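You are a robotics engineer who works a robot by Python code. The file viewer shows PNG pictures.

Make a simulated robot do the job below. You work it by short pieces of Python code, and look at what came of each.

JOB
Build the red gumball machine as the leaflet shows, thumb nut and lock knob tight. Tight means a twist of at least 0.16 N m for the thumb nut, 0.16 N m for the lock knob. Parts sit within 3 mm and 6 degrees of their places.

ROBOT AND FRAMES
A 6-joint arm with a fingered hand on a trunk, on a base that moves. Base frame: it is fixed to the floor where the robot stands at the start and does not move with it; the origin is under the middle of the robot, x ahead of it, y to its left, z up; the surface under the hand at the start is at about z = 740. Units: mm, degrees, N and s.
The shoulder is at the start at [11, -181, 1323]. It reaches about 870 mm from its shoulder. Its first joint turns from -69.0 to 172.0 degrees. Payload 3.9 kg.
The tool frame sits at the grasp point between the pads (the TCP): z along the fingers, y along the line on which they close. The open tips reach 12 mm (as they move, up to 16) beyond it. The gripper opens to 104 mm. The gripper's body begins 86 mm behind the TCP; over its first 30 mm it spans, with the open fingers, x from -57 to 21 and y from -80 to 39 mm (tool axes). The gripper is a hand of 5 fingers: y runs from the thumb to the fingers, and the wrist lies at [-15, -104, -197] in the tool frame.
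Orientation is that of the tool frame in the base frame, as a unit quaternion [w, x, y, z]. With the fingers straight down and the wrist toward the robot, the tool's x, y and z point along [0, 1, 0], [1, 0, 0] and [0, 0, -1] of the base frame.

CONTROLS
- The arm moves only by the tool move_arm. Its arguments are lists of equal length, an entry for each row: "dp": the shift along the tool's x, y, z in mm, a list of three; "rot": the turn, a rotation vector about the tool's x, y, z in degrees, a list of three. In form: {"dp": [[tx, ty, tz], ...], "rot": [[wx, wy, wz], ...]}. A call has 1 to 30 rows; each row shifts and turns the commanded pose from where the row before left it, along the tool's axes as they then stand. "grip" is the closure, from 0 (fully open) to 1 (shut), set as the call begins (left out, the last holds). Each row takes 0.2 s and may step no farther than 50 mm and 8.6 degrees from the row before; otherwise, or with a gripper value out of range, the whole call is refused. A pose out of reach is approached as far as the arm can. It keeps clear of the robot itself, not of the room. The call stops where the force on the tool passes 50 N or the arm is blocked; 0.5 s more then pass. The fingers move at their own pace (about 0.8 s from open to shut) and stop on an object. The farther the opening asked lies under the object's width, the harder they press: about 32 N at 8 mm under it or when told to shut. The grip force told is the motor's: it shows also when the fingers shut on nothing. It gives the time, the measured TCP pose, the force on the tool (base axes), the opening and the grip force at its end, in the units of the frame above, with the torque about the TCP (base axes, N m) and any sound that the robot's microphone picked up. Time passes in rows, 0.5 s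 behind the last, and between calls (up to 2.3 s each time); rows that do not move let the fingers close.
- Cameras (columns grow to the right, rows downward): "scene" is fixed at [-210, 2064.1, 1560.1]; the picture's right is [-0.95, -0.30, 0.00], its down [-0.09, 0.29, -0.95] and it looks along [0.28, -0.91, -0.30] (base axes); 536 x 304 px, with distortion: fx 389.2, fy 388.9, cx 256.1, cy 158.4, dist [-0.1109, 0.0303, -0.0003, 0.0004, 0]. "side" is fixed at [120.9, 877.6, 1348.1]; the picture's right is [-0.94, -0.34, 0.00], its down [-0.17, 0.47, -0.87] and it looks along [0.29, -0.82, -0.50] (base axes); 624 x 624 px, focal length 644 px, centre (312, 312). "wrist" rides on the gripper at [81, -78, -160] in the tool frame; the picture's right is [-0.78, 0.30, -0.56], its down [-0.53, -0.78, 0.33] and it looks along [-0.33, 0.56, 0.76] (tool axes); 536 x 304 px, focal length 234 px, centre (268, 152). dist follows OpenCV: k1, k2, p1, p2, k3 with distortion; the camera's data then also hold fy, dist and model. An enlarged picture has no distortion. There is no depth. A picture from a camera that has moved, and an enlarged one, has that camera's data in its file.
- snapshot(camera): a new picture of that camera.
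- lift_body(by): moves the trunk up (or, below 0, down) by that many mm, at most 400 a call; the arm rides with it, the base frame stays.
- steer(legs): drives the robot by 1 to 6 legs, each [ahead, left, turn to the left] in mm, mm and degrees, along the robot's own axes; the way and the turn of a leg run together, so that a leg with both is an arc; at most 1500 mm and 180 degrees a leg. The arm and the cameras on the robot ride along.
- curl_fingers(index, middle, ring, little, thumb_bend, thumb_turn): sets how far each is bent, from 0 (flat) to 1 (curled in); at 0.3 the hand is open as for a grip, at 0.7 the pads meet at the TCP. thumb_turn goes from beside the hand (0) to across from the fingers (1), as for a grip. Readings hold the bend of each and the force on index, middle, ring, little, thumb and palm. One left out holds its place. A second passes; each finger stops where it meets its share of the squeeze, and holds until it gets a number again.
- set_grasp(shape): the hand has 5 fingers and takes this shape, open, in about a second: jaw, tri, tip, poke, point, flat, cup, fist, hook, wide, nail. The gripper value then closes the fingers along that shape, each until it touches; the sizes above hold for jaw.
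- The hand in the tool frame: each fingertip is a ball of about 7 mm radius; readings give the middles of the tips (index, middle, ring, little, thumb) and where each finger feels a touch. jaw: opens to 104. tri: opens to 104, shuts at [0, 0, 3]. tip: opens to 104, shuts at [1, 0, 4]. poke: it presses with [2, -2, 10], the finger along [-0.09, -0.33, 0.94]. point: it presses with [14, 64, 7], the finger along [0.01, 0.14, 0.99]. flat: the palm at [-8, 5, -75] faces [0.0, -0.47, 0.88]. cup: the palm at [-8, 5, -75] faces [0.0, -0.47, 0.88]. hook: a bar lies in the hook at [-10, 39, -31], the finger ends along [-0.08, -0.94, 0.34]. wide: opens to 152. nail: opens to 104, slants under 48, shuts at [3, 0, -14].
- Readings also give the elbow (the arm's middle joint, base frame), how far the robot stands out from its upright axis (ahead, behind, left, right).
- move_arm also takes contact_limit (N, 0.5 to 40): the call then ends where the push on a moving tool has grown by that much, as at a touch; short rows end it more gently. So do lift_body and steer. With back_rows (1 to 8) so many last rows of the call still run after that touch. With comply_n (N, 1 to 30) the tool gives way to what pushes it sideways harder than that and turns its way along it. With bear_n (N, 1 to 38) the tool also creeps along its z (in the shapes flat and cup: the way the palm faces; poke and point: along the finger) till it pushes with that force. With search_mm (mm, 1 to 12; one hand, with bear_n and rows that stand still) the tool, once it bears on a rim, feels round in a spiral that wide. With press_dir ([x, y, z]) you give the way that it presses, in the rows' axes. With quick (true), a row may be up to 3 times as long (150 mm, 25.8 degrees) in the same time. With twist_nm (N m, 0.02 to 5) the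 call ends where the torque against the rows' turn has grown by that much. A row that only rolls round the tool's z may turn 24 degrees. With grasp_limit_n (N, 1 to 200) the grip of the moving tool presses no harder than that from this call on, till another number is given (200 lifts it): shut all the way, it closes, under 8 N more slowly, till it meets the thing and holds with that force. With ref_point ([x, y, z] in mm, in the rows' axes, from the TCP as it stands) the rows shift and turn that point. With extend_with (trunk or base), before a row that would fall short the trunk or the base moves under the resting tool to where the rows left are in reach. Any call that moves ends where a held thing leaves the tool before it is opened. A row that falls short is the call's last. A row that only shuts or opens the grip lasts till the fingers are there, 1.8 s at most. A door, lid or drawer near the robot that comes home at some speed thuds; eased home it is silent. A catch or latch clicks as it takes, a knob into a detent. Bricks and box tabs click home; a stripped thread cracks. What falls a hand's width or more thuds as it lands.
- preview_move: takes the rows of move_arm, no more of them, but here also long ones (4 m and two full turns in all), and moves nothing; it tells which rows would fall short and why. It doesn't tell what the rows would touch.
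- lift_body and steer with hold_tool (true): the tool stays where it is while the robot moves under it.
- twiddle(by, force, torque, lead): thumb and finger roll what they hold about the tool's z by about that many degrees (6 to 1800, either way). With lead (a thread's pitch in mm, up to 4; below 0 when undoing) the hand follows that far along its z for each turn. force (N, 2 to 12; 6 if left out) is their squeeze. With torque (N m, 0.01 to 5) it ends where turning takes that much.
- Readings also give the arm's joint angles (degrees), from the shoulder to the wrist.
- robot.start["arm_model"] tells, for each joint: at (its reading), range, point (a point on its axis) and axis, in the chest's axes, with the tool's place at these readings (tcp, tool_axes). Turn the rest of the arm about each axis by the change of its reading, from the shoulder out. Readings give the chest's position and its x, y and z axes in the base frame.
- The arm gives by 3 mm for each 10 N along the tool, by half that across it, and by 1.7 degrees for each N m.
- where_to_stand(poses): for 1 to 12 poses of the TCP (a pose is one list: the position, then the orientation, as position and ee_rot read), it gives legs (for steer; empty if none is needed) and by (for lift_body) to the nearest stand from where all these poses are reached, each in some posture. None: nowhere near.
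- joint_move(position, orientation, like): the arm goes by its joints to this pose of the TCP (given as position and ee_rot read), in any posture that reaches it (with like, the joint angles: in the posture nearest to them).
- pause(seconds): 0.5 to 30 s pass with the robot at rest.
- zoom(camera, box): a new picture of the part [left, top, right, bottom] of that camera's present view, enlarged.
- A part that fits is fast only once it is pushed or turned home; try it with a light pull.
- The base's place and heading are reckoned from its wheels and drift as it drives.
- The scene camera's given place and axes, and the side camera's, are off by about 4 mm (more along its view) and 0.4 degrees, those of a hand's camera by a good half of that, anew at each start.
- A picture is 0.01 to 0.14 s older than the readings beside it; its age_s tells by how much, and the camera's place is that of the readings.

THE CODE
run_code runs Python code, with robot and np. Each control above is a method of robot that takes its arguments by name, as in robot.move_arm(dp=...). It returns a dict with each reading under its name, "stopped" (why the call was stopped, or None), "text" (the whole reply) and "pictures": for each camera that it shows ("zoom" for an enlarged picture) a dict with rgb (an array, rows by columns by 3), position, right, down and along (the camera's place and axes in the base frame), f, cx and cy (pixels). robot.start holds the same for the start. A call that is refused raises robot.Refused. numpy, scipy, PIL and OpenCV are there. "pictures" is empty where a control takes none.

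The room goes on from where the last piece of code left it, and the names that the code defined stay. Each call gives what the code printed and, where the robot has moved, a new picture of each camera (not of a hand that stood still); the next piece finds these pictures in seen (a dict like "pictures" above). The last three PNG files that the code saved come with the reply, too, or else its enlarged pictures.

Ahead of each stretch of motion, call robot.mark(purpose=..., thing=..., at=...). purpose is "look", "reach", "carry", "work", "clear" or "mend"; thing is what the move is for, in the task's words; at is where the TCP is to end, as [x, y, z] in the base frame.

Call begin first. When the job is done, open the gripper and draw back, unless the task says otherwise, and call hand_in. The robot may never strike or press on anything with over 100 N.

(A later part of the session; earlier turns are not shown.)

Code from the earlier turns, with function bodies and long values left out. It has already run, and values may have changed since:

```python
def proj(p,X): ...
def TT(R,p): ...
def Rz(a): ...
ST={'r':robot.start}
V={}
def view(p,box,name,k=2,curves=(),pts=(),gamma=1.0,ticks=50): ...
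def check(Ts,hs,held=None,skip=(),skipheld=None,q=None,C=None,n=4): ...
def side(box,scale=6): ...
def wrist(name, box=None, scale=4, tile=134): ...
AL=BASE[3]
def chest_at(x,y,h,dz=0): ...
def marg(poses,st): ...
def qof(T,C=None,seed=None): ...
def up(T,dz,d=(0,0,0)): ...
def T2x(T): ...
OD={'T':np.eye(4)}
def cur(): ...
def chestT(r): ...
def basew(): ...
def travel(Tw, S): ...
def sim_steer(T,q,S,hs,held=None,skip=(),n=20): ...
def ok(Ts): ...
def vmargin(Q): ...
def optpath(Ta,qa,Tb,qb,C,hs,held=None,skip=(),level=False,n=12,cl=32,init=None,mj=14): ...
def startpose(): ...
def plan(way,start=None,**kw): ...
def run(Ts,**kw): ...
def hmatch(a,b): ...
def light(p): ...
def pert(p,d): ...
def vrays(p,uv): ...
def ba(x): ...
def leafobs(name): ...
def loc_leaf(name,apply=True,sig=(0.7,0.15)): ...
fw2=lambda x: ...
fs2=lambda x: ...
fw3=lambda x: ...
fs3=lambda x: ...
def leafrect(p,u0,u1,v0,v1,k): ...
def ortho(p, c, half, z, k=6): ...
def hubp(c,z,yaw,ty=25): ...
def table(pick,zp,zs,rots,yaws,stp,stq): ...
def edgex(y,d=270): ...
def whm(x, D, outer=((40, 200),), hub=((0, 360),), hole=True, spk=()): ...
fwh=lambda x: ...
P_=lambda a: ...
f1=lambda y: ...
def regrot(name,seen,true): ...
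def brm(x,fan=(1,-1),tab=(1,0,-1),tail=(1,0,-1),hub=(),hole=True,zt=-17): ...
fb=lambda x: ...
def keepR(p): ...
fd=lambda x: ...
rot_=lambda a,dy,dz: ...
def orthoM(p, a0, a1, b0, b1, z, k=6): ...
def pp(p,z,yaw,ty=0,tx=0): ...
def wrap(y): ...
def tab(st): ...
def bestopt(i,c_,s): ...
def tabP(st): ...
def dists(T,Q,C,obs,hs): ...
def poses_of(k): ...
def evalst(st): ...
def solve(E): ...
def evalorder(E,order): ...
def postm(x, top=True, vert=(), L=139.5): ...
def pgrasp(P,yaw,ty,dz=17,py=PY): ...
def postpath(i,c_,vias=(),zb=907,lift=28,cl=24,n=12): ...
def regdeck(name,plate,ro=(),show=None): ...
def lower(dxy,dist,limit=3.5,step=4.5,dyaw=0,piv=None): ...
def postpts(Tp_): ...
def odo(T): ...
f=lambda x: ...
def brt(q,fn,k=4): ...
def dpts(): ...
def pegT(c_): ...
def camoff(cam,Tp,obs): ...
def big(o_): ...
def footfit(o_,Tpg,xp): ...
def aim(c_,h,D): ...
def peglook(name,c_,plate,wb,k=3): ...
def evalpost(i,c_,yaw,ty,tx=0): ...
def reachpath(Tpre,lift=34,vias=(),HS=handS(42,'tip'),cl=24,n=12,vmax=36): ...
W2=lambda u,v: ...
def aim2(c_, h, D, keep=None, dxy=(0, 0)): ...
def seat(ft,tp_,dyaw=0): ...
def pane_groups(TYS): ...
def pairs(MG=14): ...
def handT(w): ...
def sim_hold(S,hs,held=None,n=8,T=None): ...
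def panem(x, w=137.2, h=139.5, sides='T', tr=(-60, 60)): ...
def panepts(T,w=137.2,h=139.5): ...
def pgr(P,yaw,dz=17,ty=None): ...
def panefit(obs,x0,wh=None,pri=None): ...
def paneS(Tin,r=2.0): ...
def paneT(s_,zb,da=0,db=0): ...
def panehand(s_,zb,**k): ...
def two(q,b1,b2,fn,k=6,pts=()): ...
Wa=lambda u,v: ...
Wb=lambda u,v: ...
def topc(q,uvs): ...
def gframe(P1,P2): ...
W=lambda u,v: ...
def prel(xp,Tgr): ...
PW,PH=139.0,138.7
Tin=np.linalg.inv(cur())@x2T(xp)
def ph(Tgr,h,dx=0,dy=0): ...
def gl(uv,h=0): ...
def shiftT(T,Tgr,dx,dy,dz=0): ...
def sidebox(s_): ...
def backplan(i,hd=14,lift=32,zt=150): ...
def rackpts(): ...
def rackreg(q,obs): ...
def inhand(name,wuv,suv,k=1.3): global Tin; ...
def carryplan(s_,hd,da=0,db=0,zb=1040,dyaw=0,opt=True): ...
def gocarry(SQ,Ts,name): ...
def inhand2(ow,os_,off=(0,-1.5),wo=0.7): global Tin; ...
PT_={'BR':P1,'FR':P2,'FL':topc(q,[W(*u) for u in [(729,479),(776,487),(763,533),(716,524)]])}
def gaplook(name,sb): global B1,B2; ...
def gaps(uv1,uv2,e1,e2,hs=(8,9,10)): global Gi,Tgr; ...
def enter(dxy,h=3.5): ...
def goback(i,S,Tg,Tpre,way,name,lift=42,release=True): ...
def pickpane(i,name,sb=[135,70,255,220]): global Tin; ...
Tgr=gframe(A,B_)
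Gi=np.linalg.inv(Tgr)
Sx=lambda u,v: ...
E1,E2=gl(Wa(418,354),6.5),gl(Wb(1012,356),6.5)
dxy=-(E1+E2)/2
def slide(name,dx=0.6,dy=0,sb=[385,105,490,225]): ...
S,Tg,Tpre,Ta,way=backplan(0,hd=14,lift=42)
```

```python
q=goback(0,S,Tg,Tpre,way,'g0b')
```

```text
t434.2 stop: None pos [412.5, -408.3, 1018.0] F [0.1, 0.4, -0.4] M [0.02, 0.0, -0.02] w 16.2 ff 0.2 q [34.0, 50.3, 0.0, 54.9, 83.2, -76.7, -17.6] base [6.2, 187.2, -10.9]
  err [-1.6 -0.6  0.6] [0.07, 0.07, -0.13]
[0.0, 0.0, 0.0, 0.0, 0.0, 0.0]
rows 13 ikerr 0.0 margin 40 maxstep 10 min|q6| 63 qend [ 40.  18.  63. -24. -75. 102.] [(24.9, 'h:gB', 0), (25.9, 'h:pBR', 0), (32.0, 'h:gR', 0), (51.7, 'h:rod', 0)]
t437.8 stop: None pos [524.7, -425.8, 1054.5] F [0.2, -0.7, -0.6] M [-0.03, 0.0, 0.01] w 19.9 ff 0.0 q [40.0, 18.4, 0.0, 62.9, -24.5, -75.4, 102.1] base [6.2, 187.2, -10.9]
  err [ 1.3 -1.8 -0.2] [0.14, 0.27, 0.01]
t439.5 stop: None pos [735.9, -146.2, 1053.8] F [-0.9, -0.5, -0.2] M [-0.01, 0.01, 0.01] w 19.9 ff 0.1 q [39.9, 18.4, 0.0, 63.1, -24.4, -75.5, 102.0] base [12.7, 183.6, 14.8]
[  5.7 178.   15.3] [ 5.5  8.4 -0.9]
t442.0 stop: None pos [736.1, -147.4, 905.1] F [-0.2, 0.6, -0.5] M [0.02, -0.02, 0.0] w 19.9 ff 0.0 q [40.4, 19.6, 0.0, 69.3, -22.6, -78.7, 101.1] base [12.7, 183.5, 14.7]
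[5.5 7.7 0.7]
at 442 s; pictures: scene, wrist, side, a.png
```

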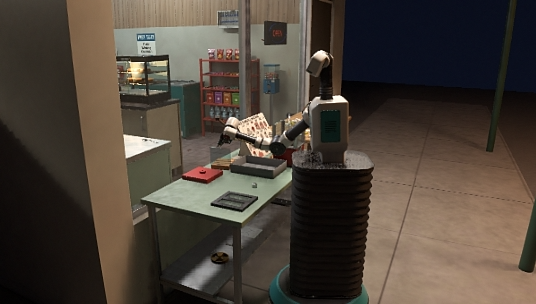

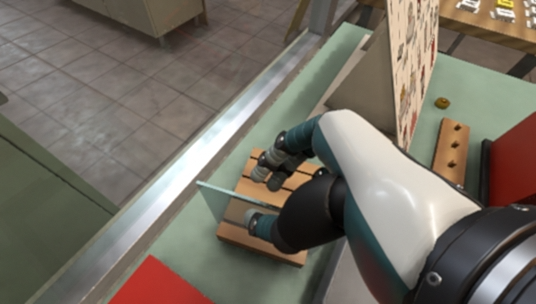

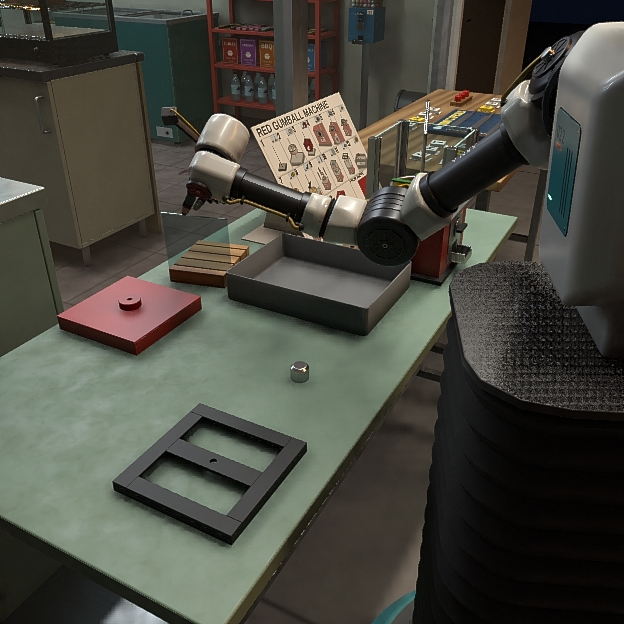

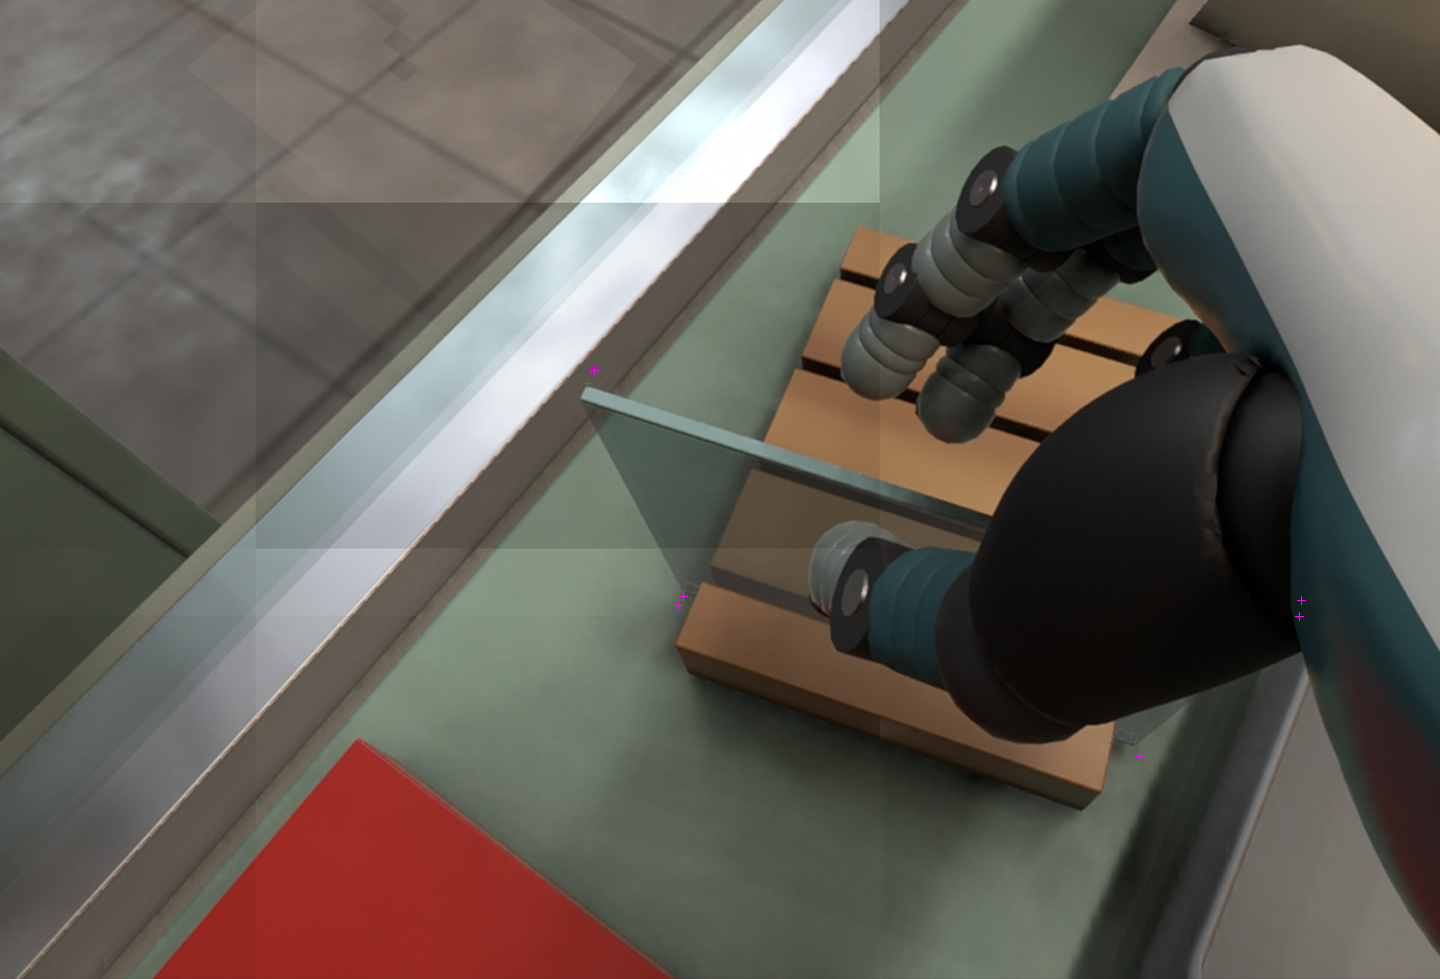

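```python
rackreg(q,[(0,(585,393),1)]);OD['T']=TT(np.eye(3),[-0.8,0.5,0])@OD['T']
NEXT=((0,78.5),AL)
q=pickpane(0,'g0c',sb=[130,75,250,225])
```

```text
[[-0.8, 3.5, 0.0]]
t443.7 stop: None pos [729.9, -151.6, 876.7] F [0.0, 0.6, 1.3] M [0.02, 0.03, 0.01] w 19.9 ff 0.1 q [38.5, 18.7, 0.0, 66.3, -25.6, -76.5, 107.0] base [12.7, 183.5, 14.7]
  err [ 0.4 -0.9 -0.3] [-0.16, -0.21, 0.16]
[0.0, 0.0, 0.1, 0.8, 0.0, 0.1] [ 0.4 -0.9 -0.3]
t446.3 stop: None pos [729.8, -152.0, 875.4] F [0.1, -0.6, -0.3] M [-0.01, 0.04, 0.03] w 0.0 ff 10.3 q [38.6, 18.6, 0.0, 66.0, -25.8, -76.3, 107.1] base [12.7, 183.5, 14.7]
[4.4, 4.8, 0.0, 0.0, 9.2, 0.1] [[8.6, 5.1, 4.4], [-9.1, 6.5, 4.1], [-24.6, -4.8, -63.9], [-37.0, -4.9, -70.9], [-0.6, -7.9, 3.2]]
t448.8 stop: None pos [729.8, -151.0, 1025.0] F [0.2, -0.1, -2.1] M [-0.01, -0.01, 0.01] w 0.0 ff 10.1 q [38.4, 17.5, 0.0, 60.0, -27.5, -73.8, 108.0] base [12.7, 183.5, 14.7]
[4.9, 4.2, 0.1, 0.1, 9.1, 0.1] [-453.0, 4.0]
at 449 s; pictures: scene, wrist, side, a.png, b.png
```

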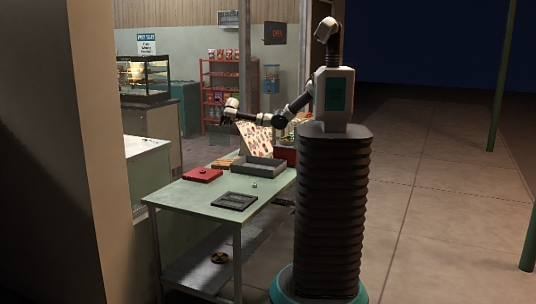

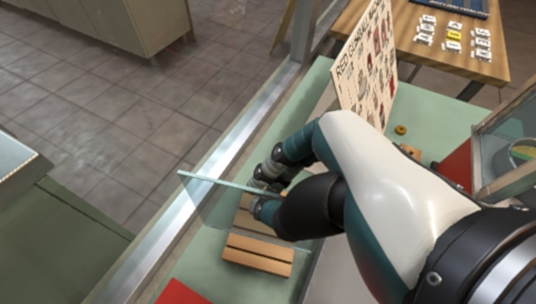

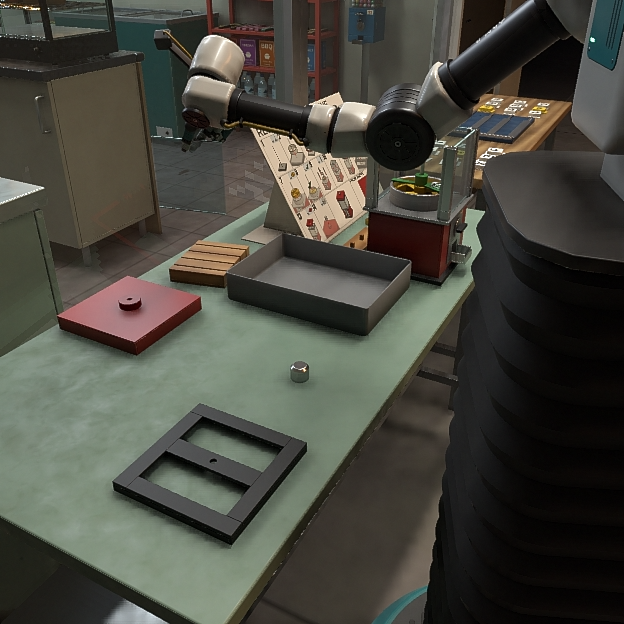

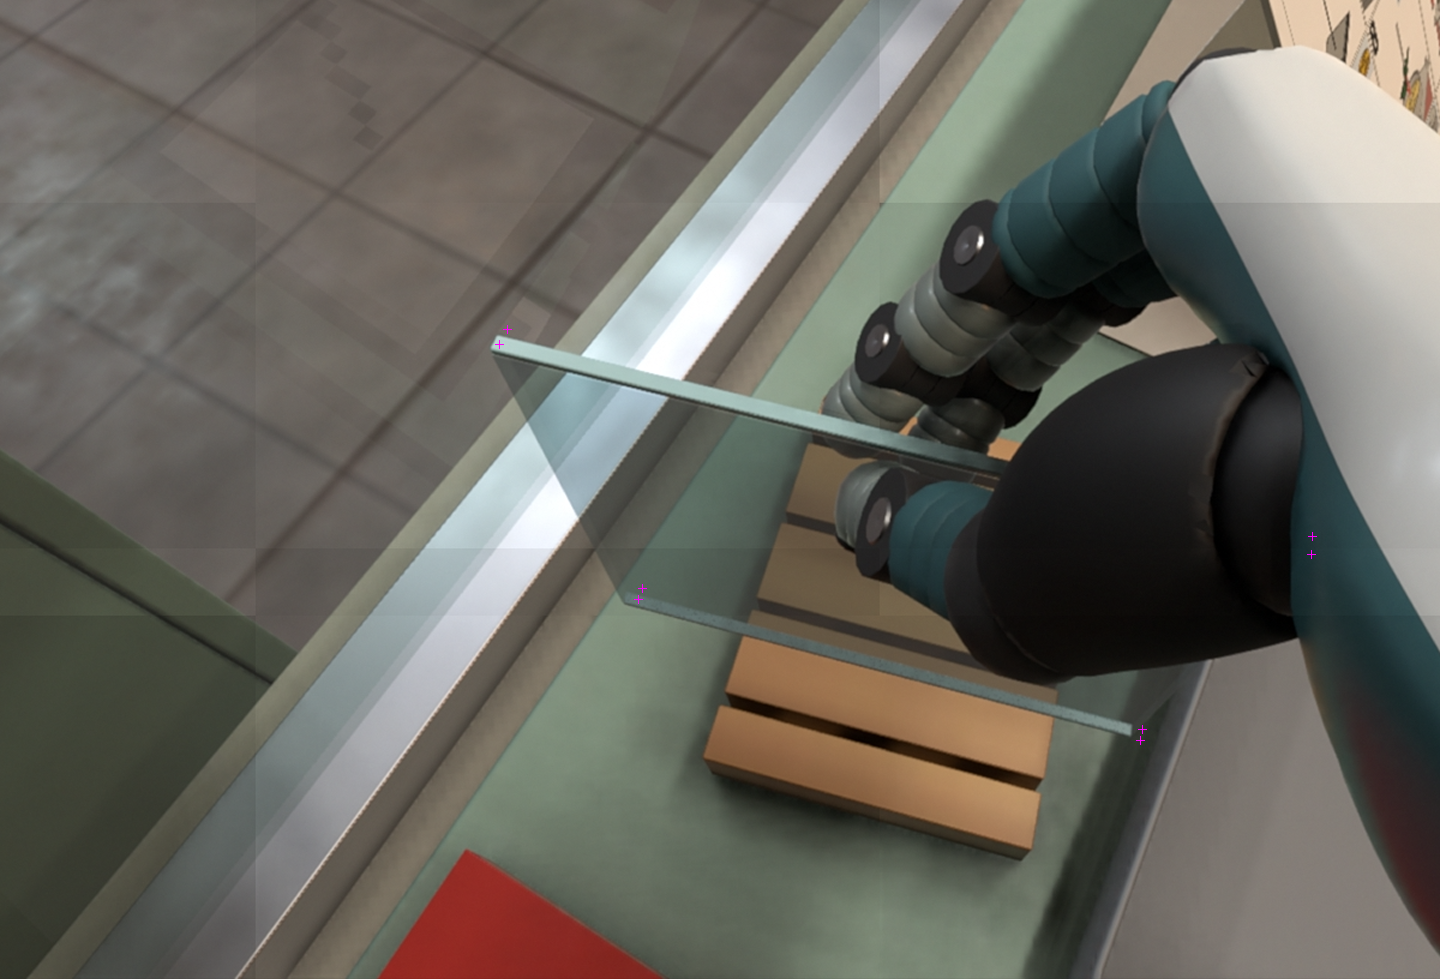

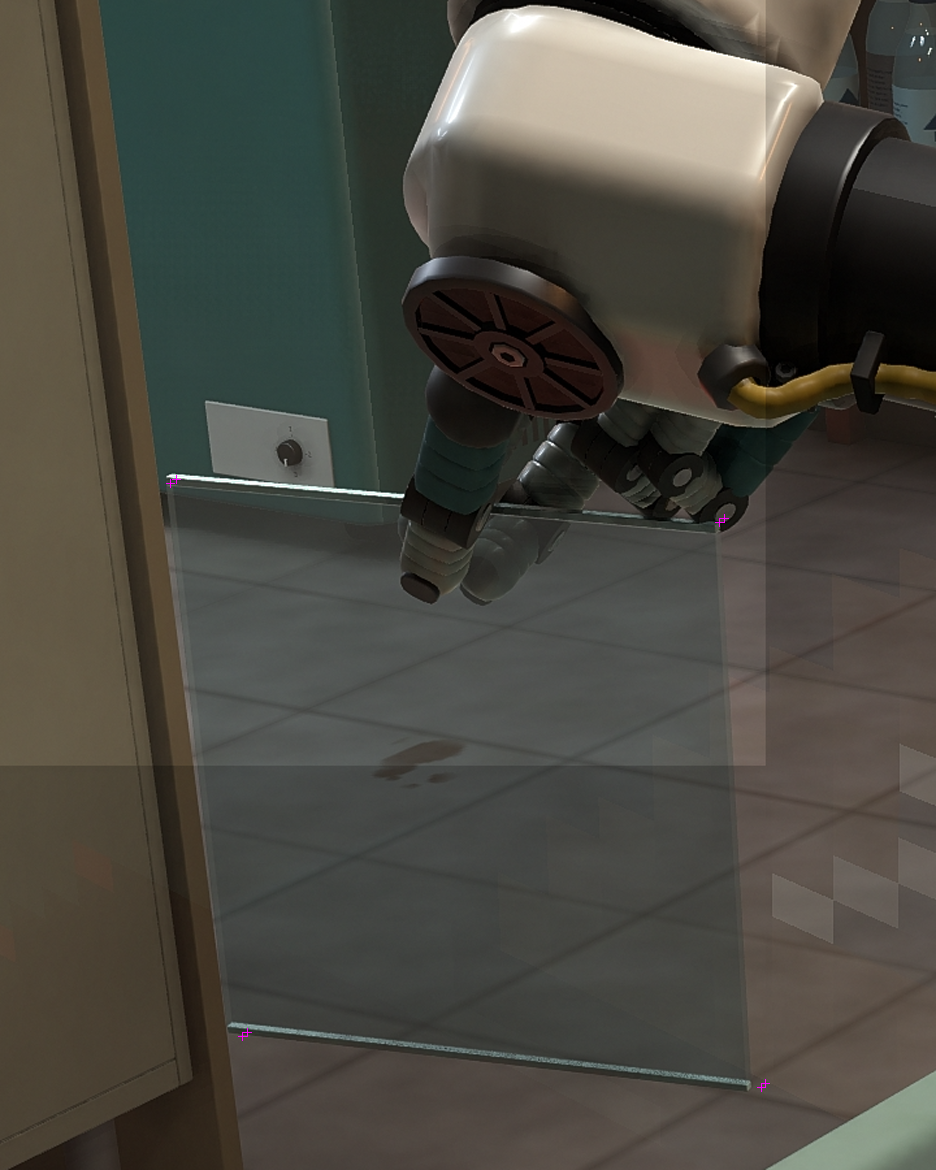

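```python
inhand('g0c',[(494,343),(626,598),(1131,730)],[(168,477),(719,522),(228,1029),(750,1087)])
print(basew())
for y in (180,210,240):
    x=edgex(y,280);print(round(x),y,[(h,round(m)) for h,m in zip(range(-38,-15,3),marg([panehand('L',z) for z in (1040,950,882)],[(x,y,h) for h in range(-38,-15,3)]))])
```

```text
[728.41, -153.47, 1034.24, 6.16, -0.07, -0.85, -1.11, -0.5] [0.6, -0.0, -0.5, -0.8, -0.4, 0.7, -1.6, -0.7, 0.6, 0.3, -0.2, 1.0, 1.3, -0.5, -0.2, -0.1] was [ 728.  -154.  1033.9    5.    -0.4    0.1]
[  5.8 174.9  15.2]
4 180 [(-38, -13), (-35, -5), (-32, 3), (-29, 11), (-26, 14), (-23, 11), (-20, 8), (-17, 5)]
9 210 [(-38, 0), (-35, 7), (-32, 15), (-29, 16), (-26, 14), (-23, 11), (-20, 9), (-17, 7)]
13 240 [(-38, 11), (-35, 18), (-32, 19), (-29, 17), (-26, 15), (-23, 13), (-20, 11), (-17, 9)]
at 449 s; pictures: none, as the robot has not moved
```

```python
def carryplan(s_,SQ,da=0,db=0,zb=1040,dyaw=0,opt=True):
    held=paneS(Tin);HS=handT(3)
    P=paneT(s_,zb,da=da,db=db);P[:3,:3]=Rz(dyaw)@P[:3,:3];Th=P@np.linalg.inv(Tin);Ttr=travel(Th,SQ);print(Ttr[:3,3],T2x(Ttr@Tin))
    Ta=up(cur(),25);C=chestT(ST['r']);qa=qof(Ta,seed=np.array(ST['r']['joint angles']));qb=qof(Ttr);print(qa,qb)
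    way=optpath(Ta,qa,Ttr,qb,C,HS,held,level=True,n=10,cl=30,mj=10) if opt else [Ttr]
    Ts=plan([Ta]+way,vmax=30,wmax=7.5);Q=check(Ts,HS,held,n=5);print(vmargin(Q).round(),[T[:3,3].round().tolist() for T in Ts[::2]])
    sim_steer(Ttr,Q[-1],SQ,HS,held,n=40);Cq=chest_at(*SQ)
    Q2=check([Th]+[panehand(s_,z) for z in (1030,1000,950,900,883)],HS,held,q=Q[-1],C=Cq,skipheld=('pFR','pBR','pFL','pBL','deck','dring2'),n=6);print(vmargin(Q2).round())
    return SQ,Ts
SQ,Ts=carryplan('L',(11,230,-30),da=6,db=6)
```

```text
[ 630.7   32.8 1169.7] [ 632.7   34.8 1178.7   38.     0.    -0. ]
[ 39.8  18.2   0.   62.6 -26.3 -76.9 105.5] [ 35.4   1.6   0.  105.2 -24.  -98.2  68.7]
rows 10 ikerr 0.0 margin 17 maxstep 7 min|q6| 74 qend [ 35.   2. 105. -24. -98.  69.] [(68.8, 'p:window', 0), (95.0, 'p:tray', 0), (124.5, 'p:rack', 0), (126.8, 'h:window', 0), (143.7, 'p:lid', 0)]
[41. 39. 35. 32. 30. 27. 25. 22. 20. 18. 17.] [[726.0, -154.0, 1025.0], [717.0, -134.0, 1061.0], [696.0, -89.0, 1091.0], [673.0, -44.0, 1120.0], [649.0, -0.0, 1148.0], [631.0, 33.0, 1170.0]]
steer [ -2.   56.7 -45.2] clear (18.0, 'p:pBL', 1.0) edge 278
rows 5 ikerr 0.0 margin 18 maxstep 8 min|q6| 74 qend [ 19.   2.  96. -24. -74.  80.] [(-6.5, 'h:pFL', 5), (-1.0, 'h:gF', 5), (7.1, 'p:gF', 2), (7.4, 'p:wallL', 5), (8.7, 'p:wallF', 5), (8.8, 'p:wallB', 5)]
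[18. 19. 23. 25. 25. 25.]
at 449 s; pictures: none, as the robot has not moved
```

```python
q=gocarry(SQ,Ts,'g0d')
c1=proj(q,(cur()@Tin@np.r_[PW/2,0,-PH,1])[:3]);c2=proj(q,(cur()@Tin@np.r_[-PW/2,0,-PH,1])[:3]);print(c1,c2)
V['g0ds']=side([360,40,465,165],scale=6);view(V['g0ds'],(0,0,630,750),'b.png',k=1.6,pts=panepts(cur()@Tin,PW,PH))
```

```text
t451.4 stop: None pos [638.0, 37.8, 1172.1] F [-0.4, -0.4, -0.4] M [0.0, 0.02, 0.01] w 0.0 ff 10.4 q [35.9, 1.1, 0.0, 104.5, -24.5, -98.0, 69.1] base [12.7, 183.5, 14.7]
  err [2.1 1.3 2.2] [0.32, 0.05, -0.3]
[4.5, 4.5, 0.1, 0.0, 8.8, 0.1]
t453.8 stop: None pos [356.7, -305.1, 1170.9] F [0.2, 0.5, -0.4] M [-0.01, -0.01, 0.01] w 0.0 ff 9.6 q [35.9, 1.2, 0.0, 104.5, -24.5, -98.0, 69.1] base [15.0, 246.7, -29.9]
[  7.6 238.1 -29.4] [4.4, 4.3, 0.1, 0.0, 8.7, 0.0]
[821.5 898.2] [1241.6 1009.5]
at 454 s; pictures: scene, wrist, side, a.png, b.png
```

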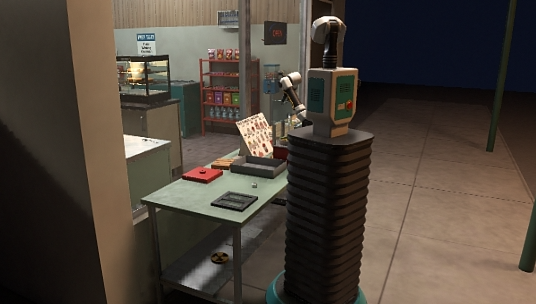

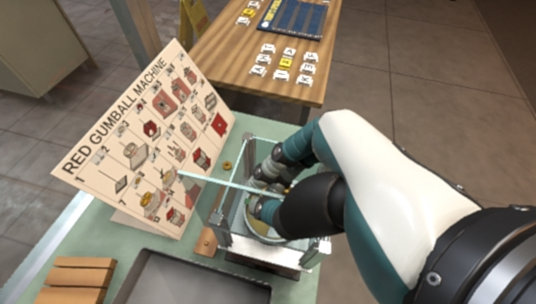

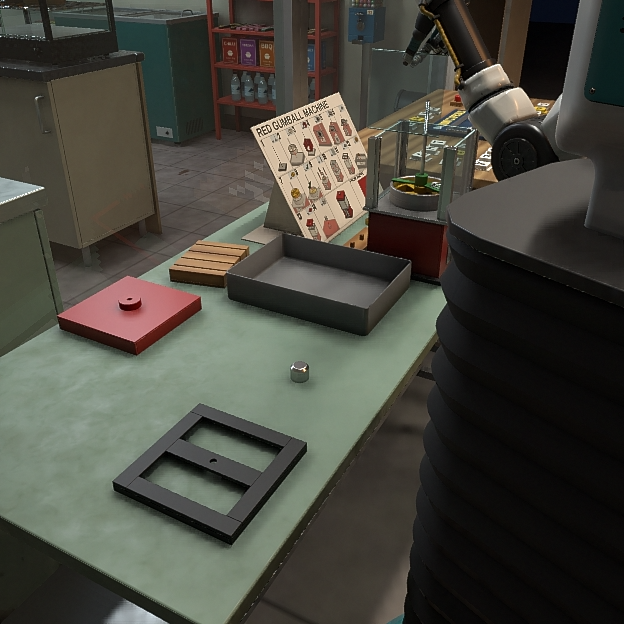

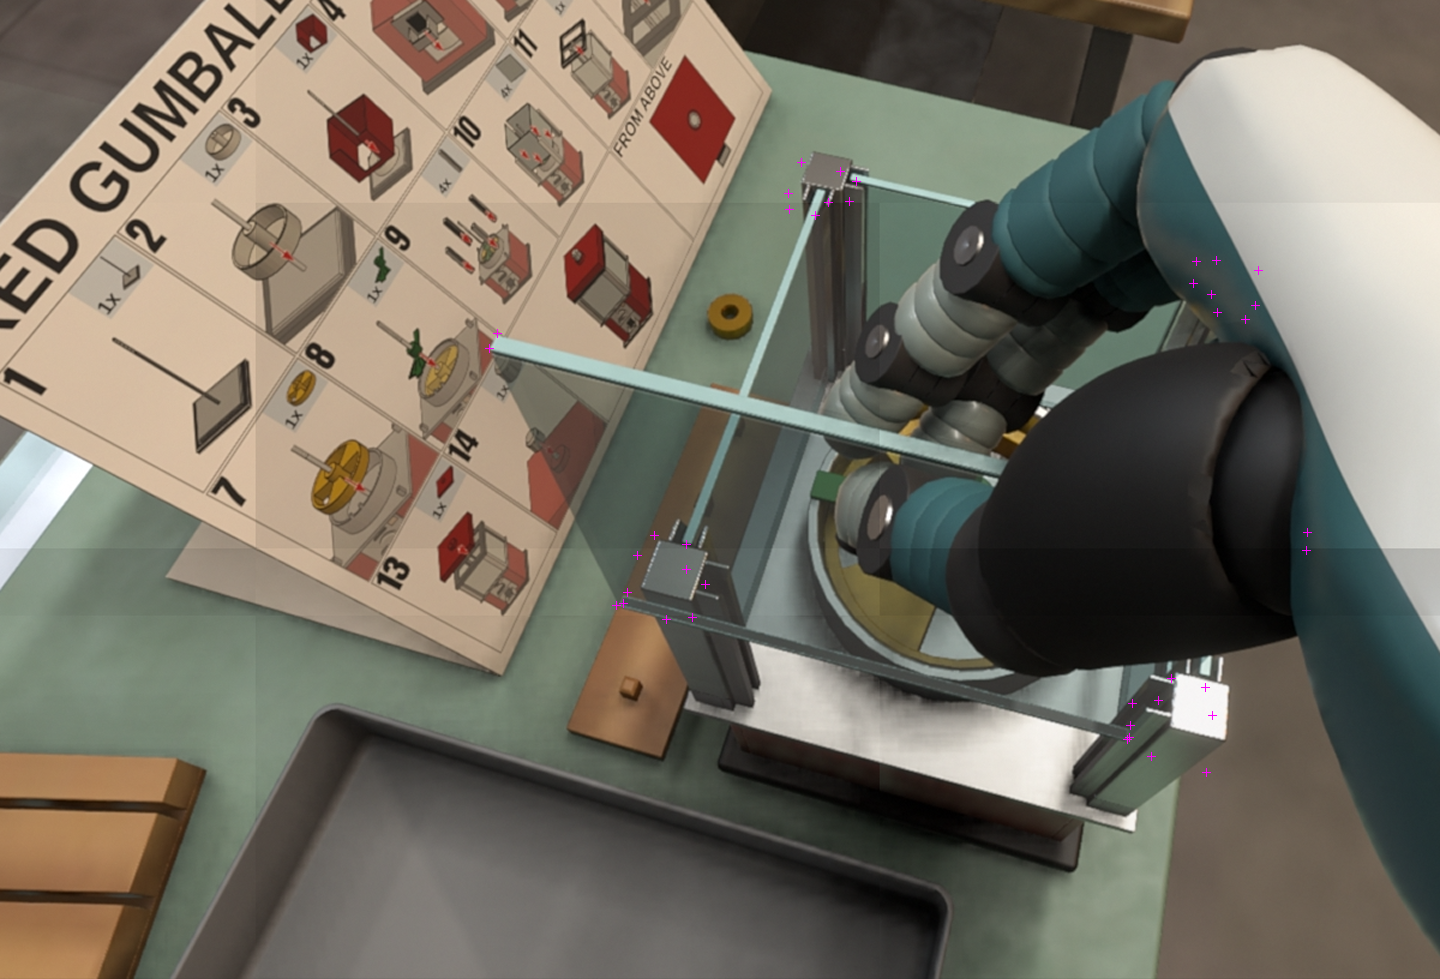

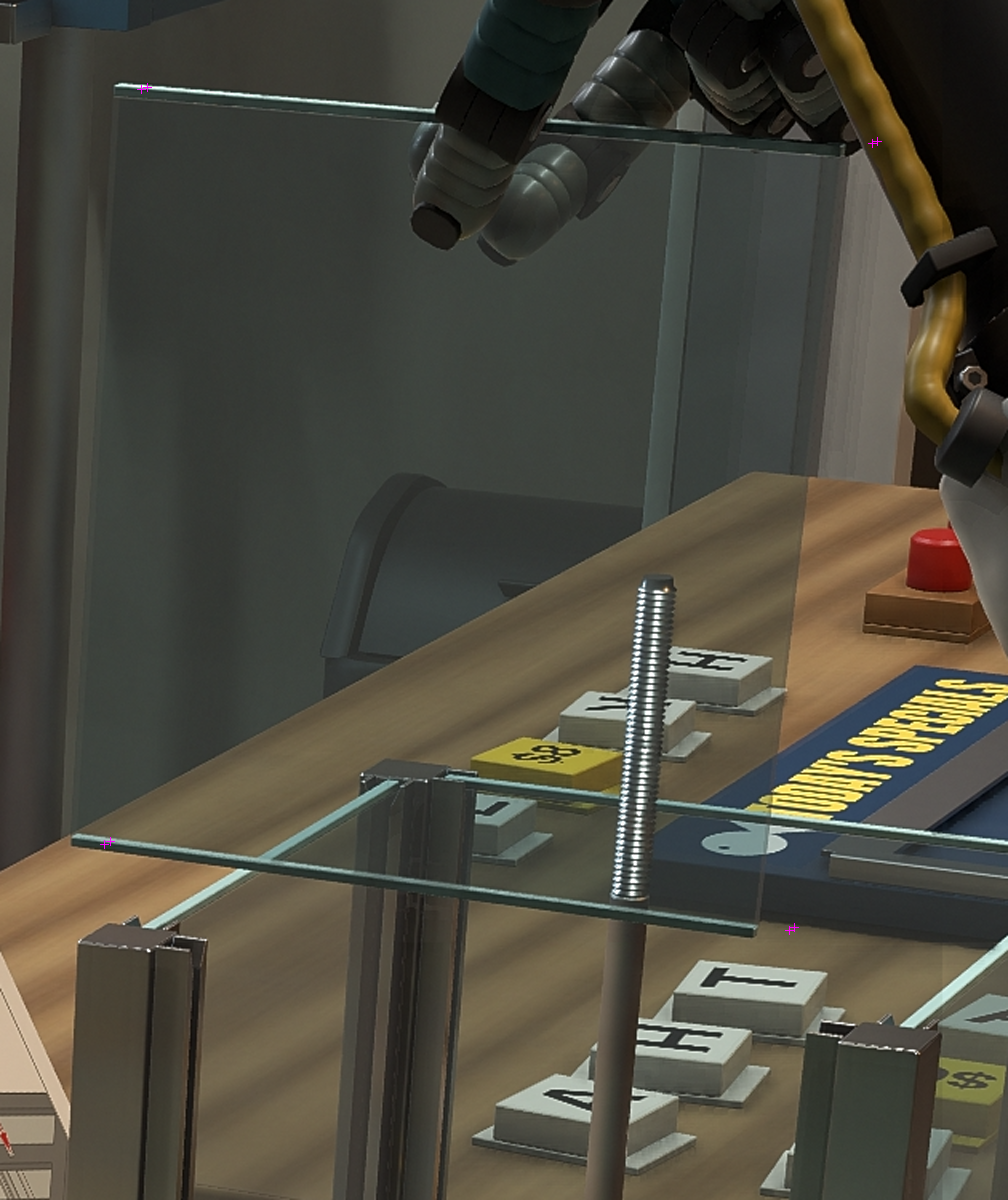

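```python
x_=loc_leaf('g0d',apply=True);q=V['g0d']
A=topc(q,[W(*u) for u in [(658,539),(707,550),(691,599),(641,588)]]);B_=topc(q,[W(*u) for u in [(1177,673),(1229,685),(1225,741),(1171,728)]])
Tgr=gframe(A,B_);Gi=np.linalg.inv(Tgr);hw=np.linalg.norm(A-B_)/2;print(T2x(Tgr),hw)
sd=V['g0ds'];Sx=lambda u,v:(u/1.6,v/1.6)
sd2=camoff(sd,Tgr,[((hw+7.7,7.7,0),Sx(79,941)),((hw-7.7,7.7,0),Sx(151,949)),((hw+7.7,-7.7,0),Sx(108,923)),((-hw+7.7,7.7,0),Sx(840,1042)),((-hw-7.7,7.7,0),Sx(919,1053)),((-hw-7.7,-7.7,0),Sx(941,1032))])
ow=[(q,(1,0.0),np.array(W(494,344))),(q,(1,0.99),np.array(W(624,601))),(q,(-1,0.99),np.array(W(1129,734)))]
os_=[(sd2,(1,0),Sx(116,86)),(sd2,(-1,0),Sx(845,146)),(sd2,(1,1),Sx(73,844)),(sd2,(-1,1),Sx(755,935))]
inhand2(ow,os_,off=(0,0),wo=2);prel(T2x(cur()@Tin),Tgr)
Ts=plan([ph(Tgr,13),ph(Tgr,4.5)],vmax=8,wmax=2);check(Ts,handT(3),paneS(Tin))
r=run(Ts)
q=gaplook('g0e',[360,122,465,162])
```

```text
leaf n 2215 x [4.51, 6.01, 0.35, -0.06, 0.17, -0.0] med 0.22
top [  77.8   78.1 1020.1] [15.1 15.3 15.  15.2]
top [ -79.2   76.  1020.1] [15.3 15.  15.4 15.2]
[ 346.2 -319.5 1020.1   -7.2    0.     0. ] 78.49844882283426
off [[2.9, -2.4], [3.1, -3.3], [2.4, -2.5], [-0.4, -1.9], [-0.7, -1.5], [-1.3, -2.0]]
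[360.75, -304.79, 1180.03, -7.08, 0.65, -0.58, -0.42, -0.09] [0.4, -0.1, -1.8, -0.8, -0.7, 0.6, -0.8, 0.4, 0.2, -0.2, -0.1, 0.1, 2.2, 0.1, -0.8, -0.2, 0.3, -0.5, 0.1] was [ 361.1 -305.2 1180.1   -7.1    0.2   -0.2]
corners rel [[83.3, 18.2, 21.8], [-55.7, 18.0, 20.7], [82.1, 16.5, 160.5], [-56.9, 16.3, 159.3]]
rows 5 ikerr 0.0 margin 17 maxstep 1 min|q6| 97 qend [ 33.   5. 106. -21. -97.  70.] [(2.6, 'p:pBL', 5), (2.6, 'p:pFL', 5), (7.1, 'p:gF', 5), (10.3, 'p:gB', 5)]
t455.6 stop: None pos [340.6, -321.5, 1153.2] F [0.1, 0.4, -0.2] M [0.04, -0.02, 0.0] w 0.0 ff 9.6 q [32.4, 5.1, 0.0, 105.7, -21.0, -96.2, 70.6] base [15.0, 246.7, -29.9]
  err [-1.8 -1.1 -1.3] [0.27, -0.23, 0.09]
corners rel [[68.3, -0.6, 3.4], [-70.7, -0.8, 3.0], [67.9, -1.3, 142.1], [-71.1, -1.5, 141.7]]
k 2.2222222222222223
at 456 s; pictures: scene, wrist, side, a.png, b.png
```

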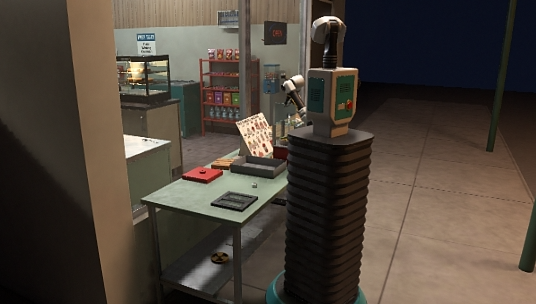

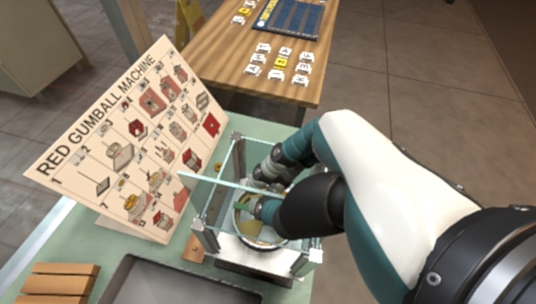

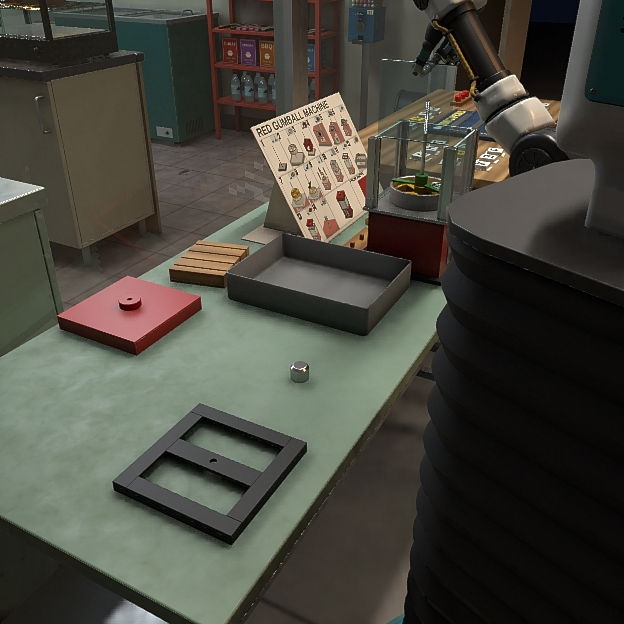

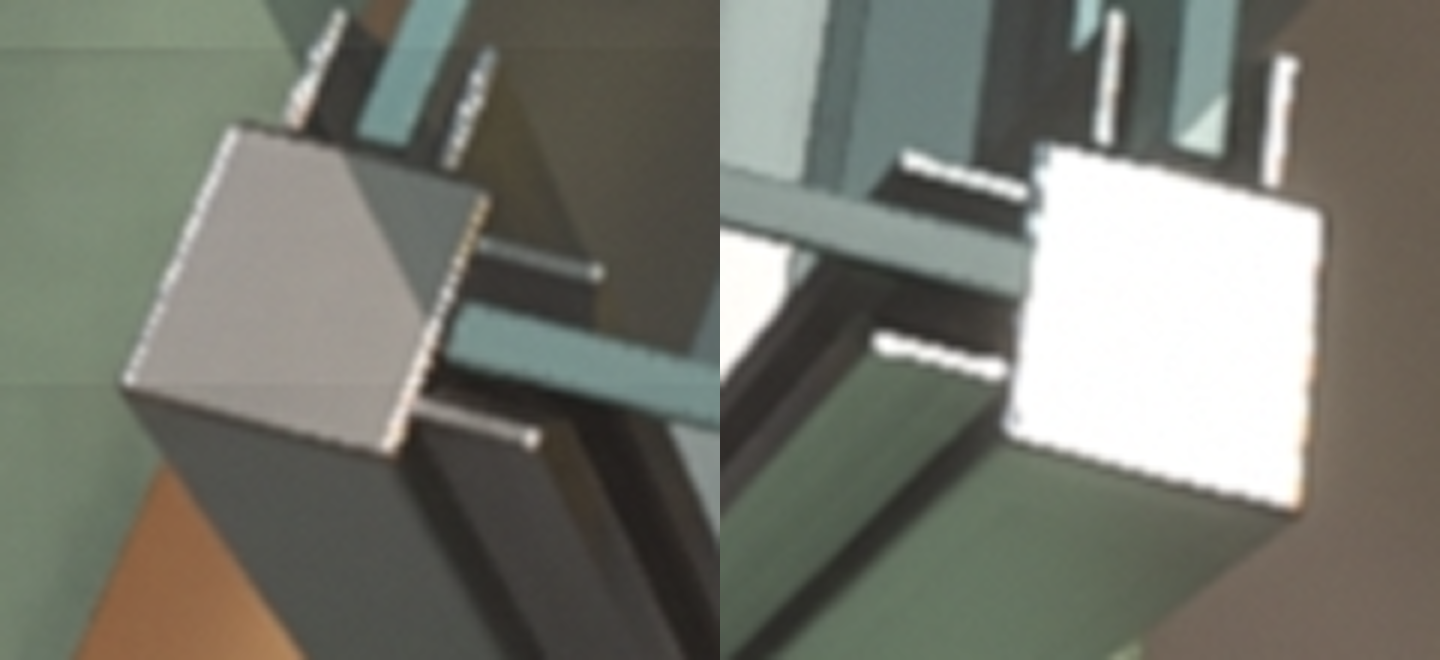

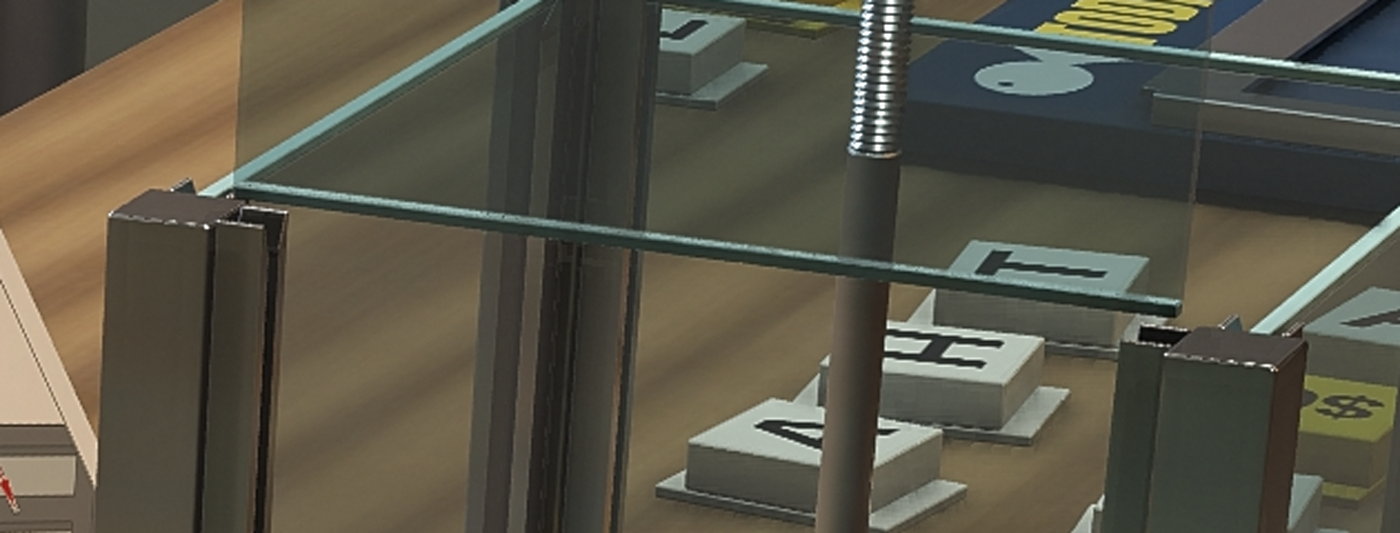

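```python
PT_['BL'],PT_['FL']=gaps([(232,123),(493,191),(394,458),(120,388)],[(1040,141),(1325,210),(1301,513),(1003,437)],(452,327),(1026,270),hs=(3.5,4,5))
E1,E2=gl(Wa(452,327),3.5),gl(Wb(1026,270),5);dxy=-(E1+E2)/2;print(dxy)
if np.abs(dxy[0])<1.8 and abs(dxy[1])<4:
    Tc=cur();r=run([startpose()]+[shiftT(Tc,Tgr,dxy[0],dxy[1],-d) for d in (0,1,2.5,4,6,9,12.5,16)],contact_limit=2.5);q=gaplook('g0f',[360,122,465,162])
```

```text
top [  77.    77.1 1020.1] [15.1 15.4 15.  15.6]
top [ -79.7   74.8 1020.1] [15.  15.3 15.1 15.6]
core faces at +-70.32
3.5 pane ends [69.1  0.9] [-70.1   0.1]
4 pane ends [69.   1.1] [-70.    0.3]
5 pane ends [68.7  1.3] [-69.8   0.5]
corners rel [[69.0, 0.5, 3.4], [-70.0, 0.4, 3.0], [68.5, -0.2, 142.1], [-70.5, -0.3, 141.7]]
[ 0.4 -0.7]
t457.6 stop: None pos [342.4, -321.6, 1136.9] F [0.2, -0.2, -1.0] M [0.03, -0.03, 0.03] w 0.0 ff 9.9 q [30.6, 5.2, 0.0, 104.9, -20.8, -93.9, 71.8] base [15.0, 246.7, -29.9]
  err [ 1.5 -0.2 -0.5] [0.0, -0.01, 0.01]
corners rel [[70.9, -0.2, -13.1], [-68.1, -0.3, -13.6], [70.4, -1.0, 125.6], [-68.6, -1.0, 125.1]]
k 2.2222222222222223
at 458 s; pictures: scene, wrist, side, a.png, b.png
```

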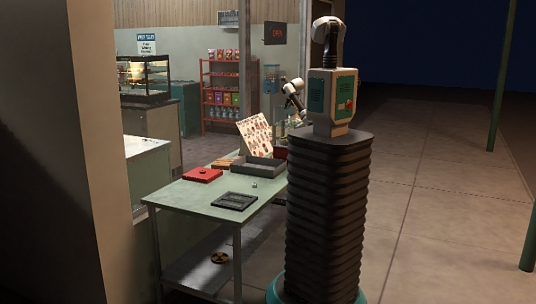

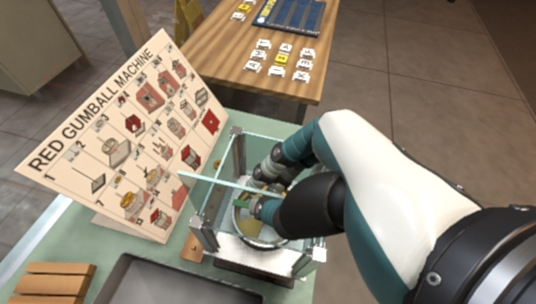

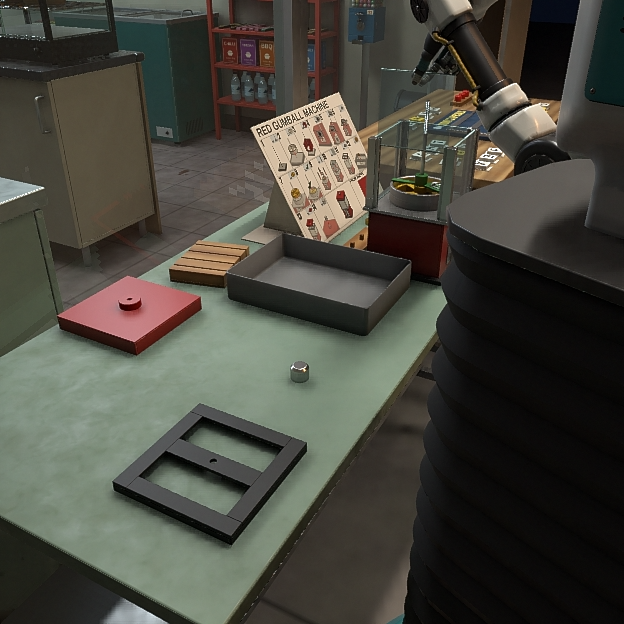

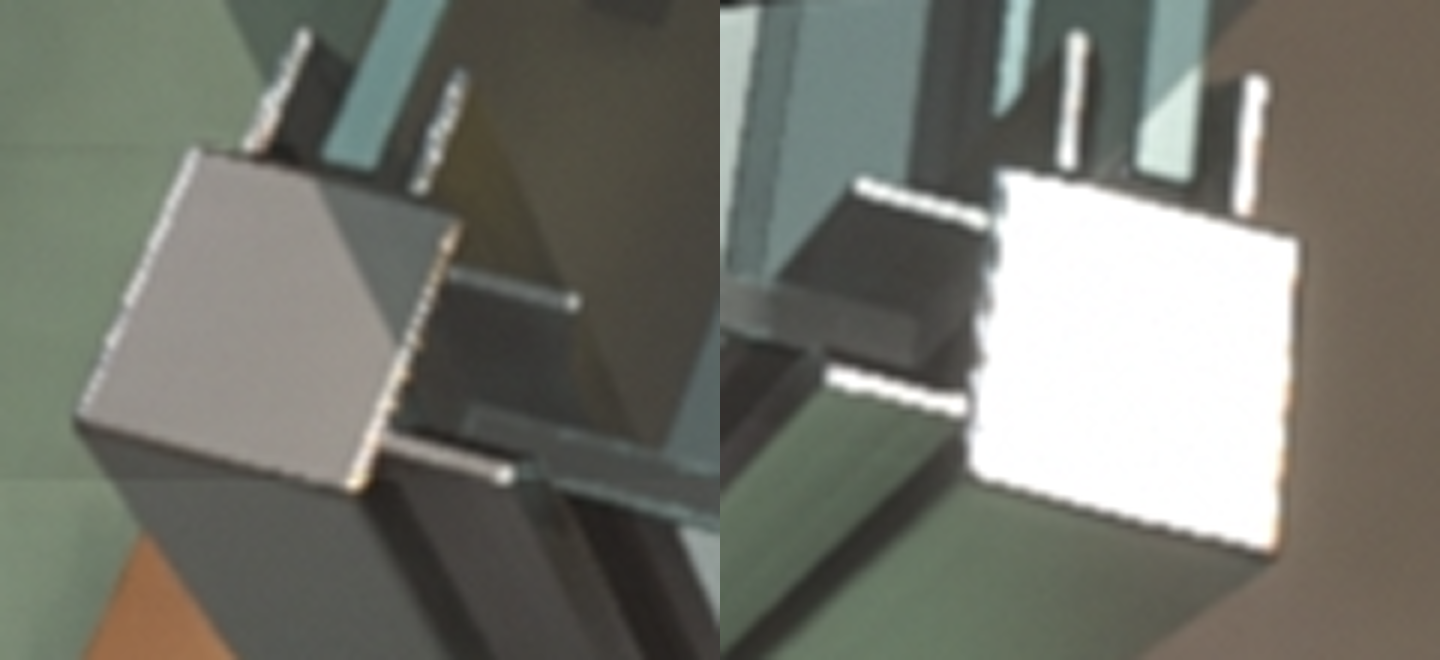

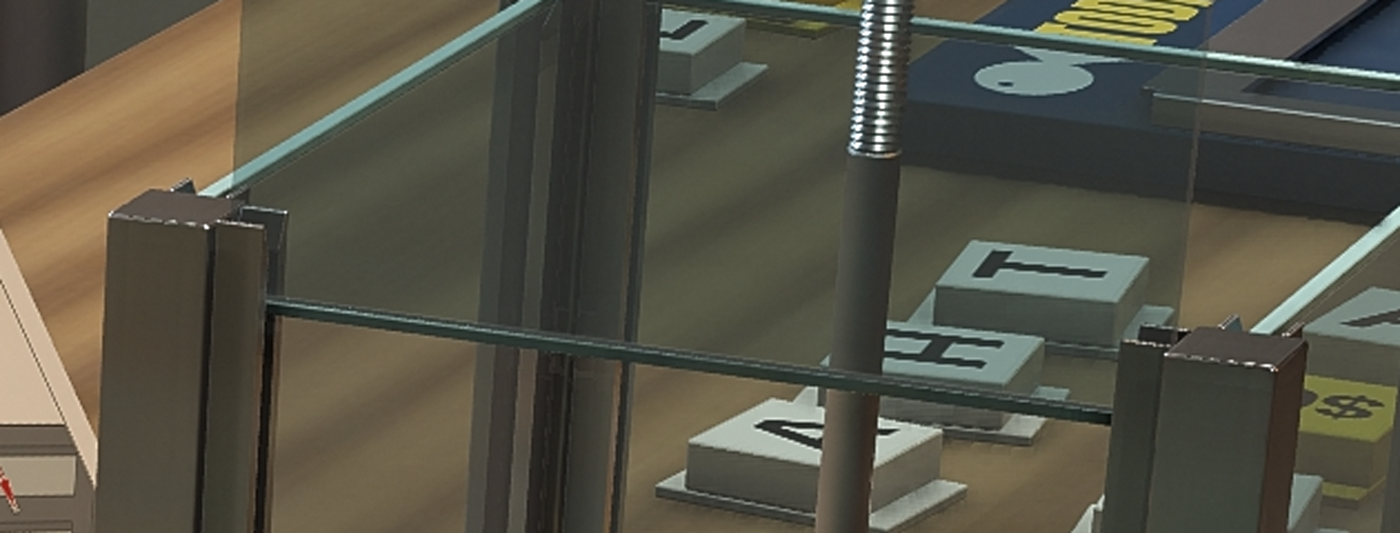

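```python
q=slide('g0g',dx=-0.6,dy=0.6,sb=[355,105,460,232])
```

```text
126.17016955115484
t463.7 stop: None pos [341.3, -322.6, 1011.5] F [0.4, 1.1, -0.1] M [0.0, 0.06, 0.02] w 0.5 ff 10.3 q [18.2, 4.8, 0.0, 96.3, -22.3, -74.7, 80.3] base [15.0, 246.7, -29.9]
  err [-0.2 -1.5  2. ] [-0.17, 0.01, -0.02]
corners rel [[70.3, -1.6, -137.8], [-68.7, -1.6, -138.3], [69.8, -1.9, 0.9], [-69.2, -1.9, 0.4]]
[5.0, 4.1, 0.0, 0.1, 9.8, 0.1] [[8.0, -0.7, 3.7], [-9.1, 0.8, 3.0], None, None, [-0.4, -2.7, 3.8]]
at 464 s; pictures: scene, wrist, side, a.png, b.png
```

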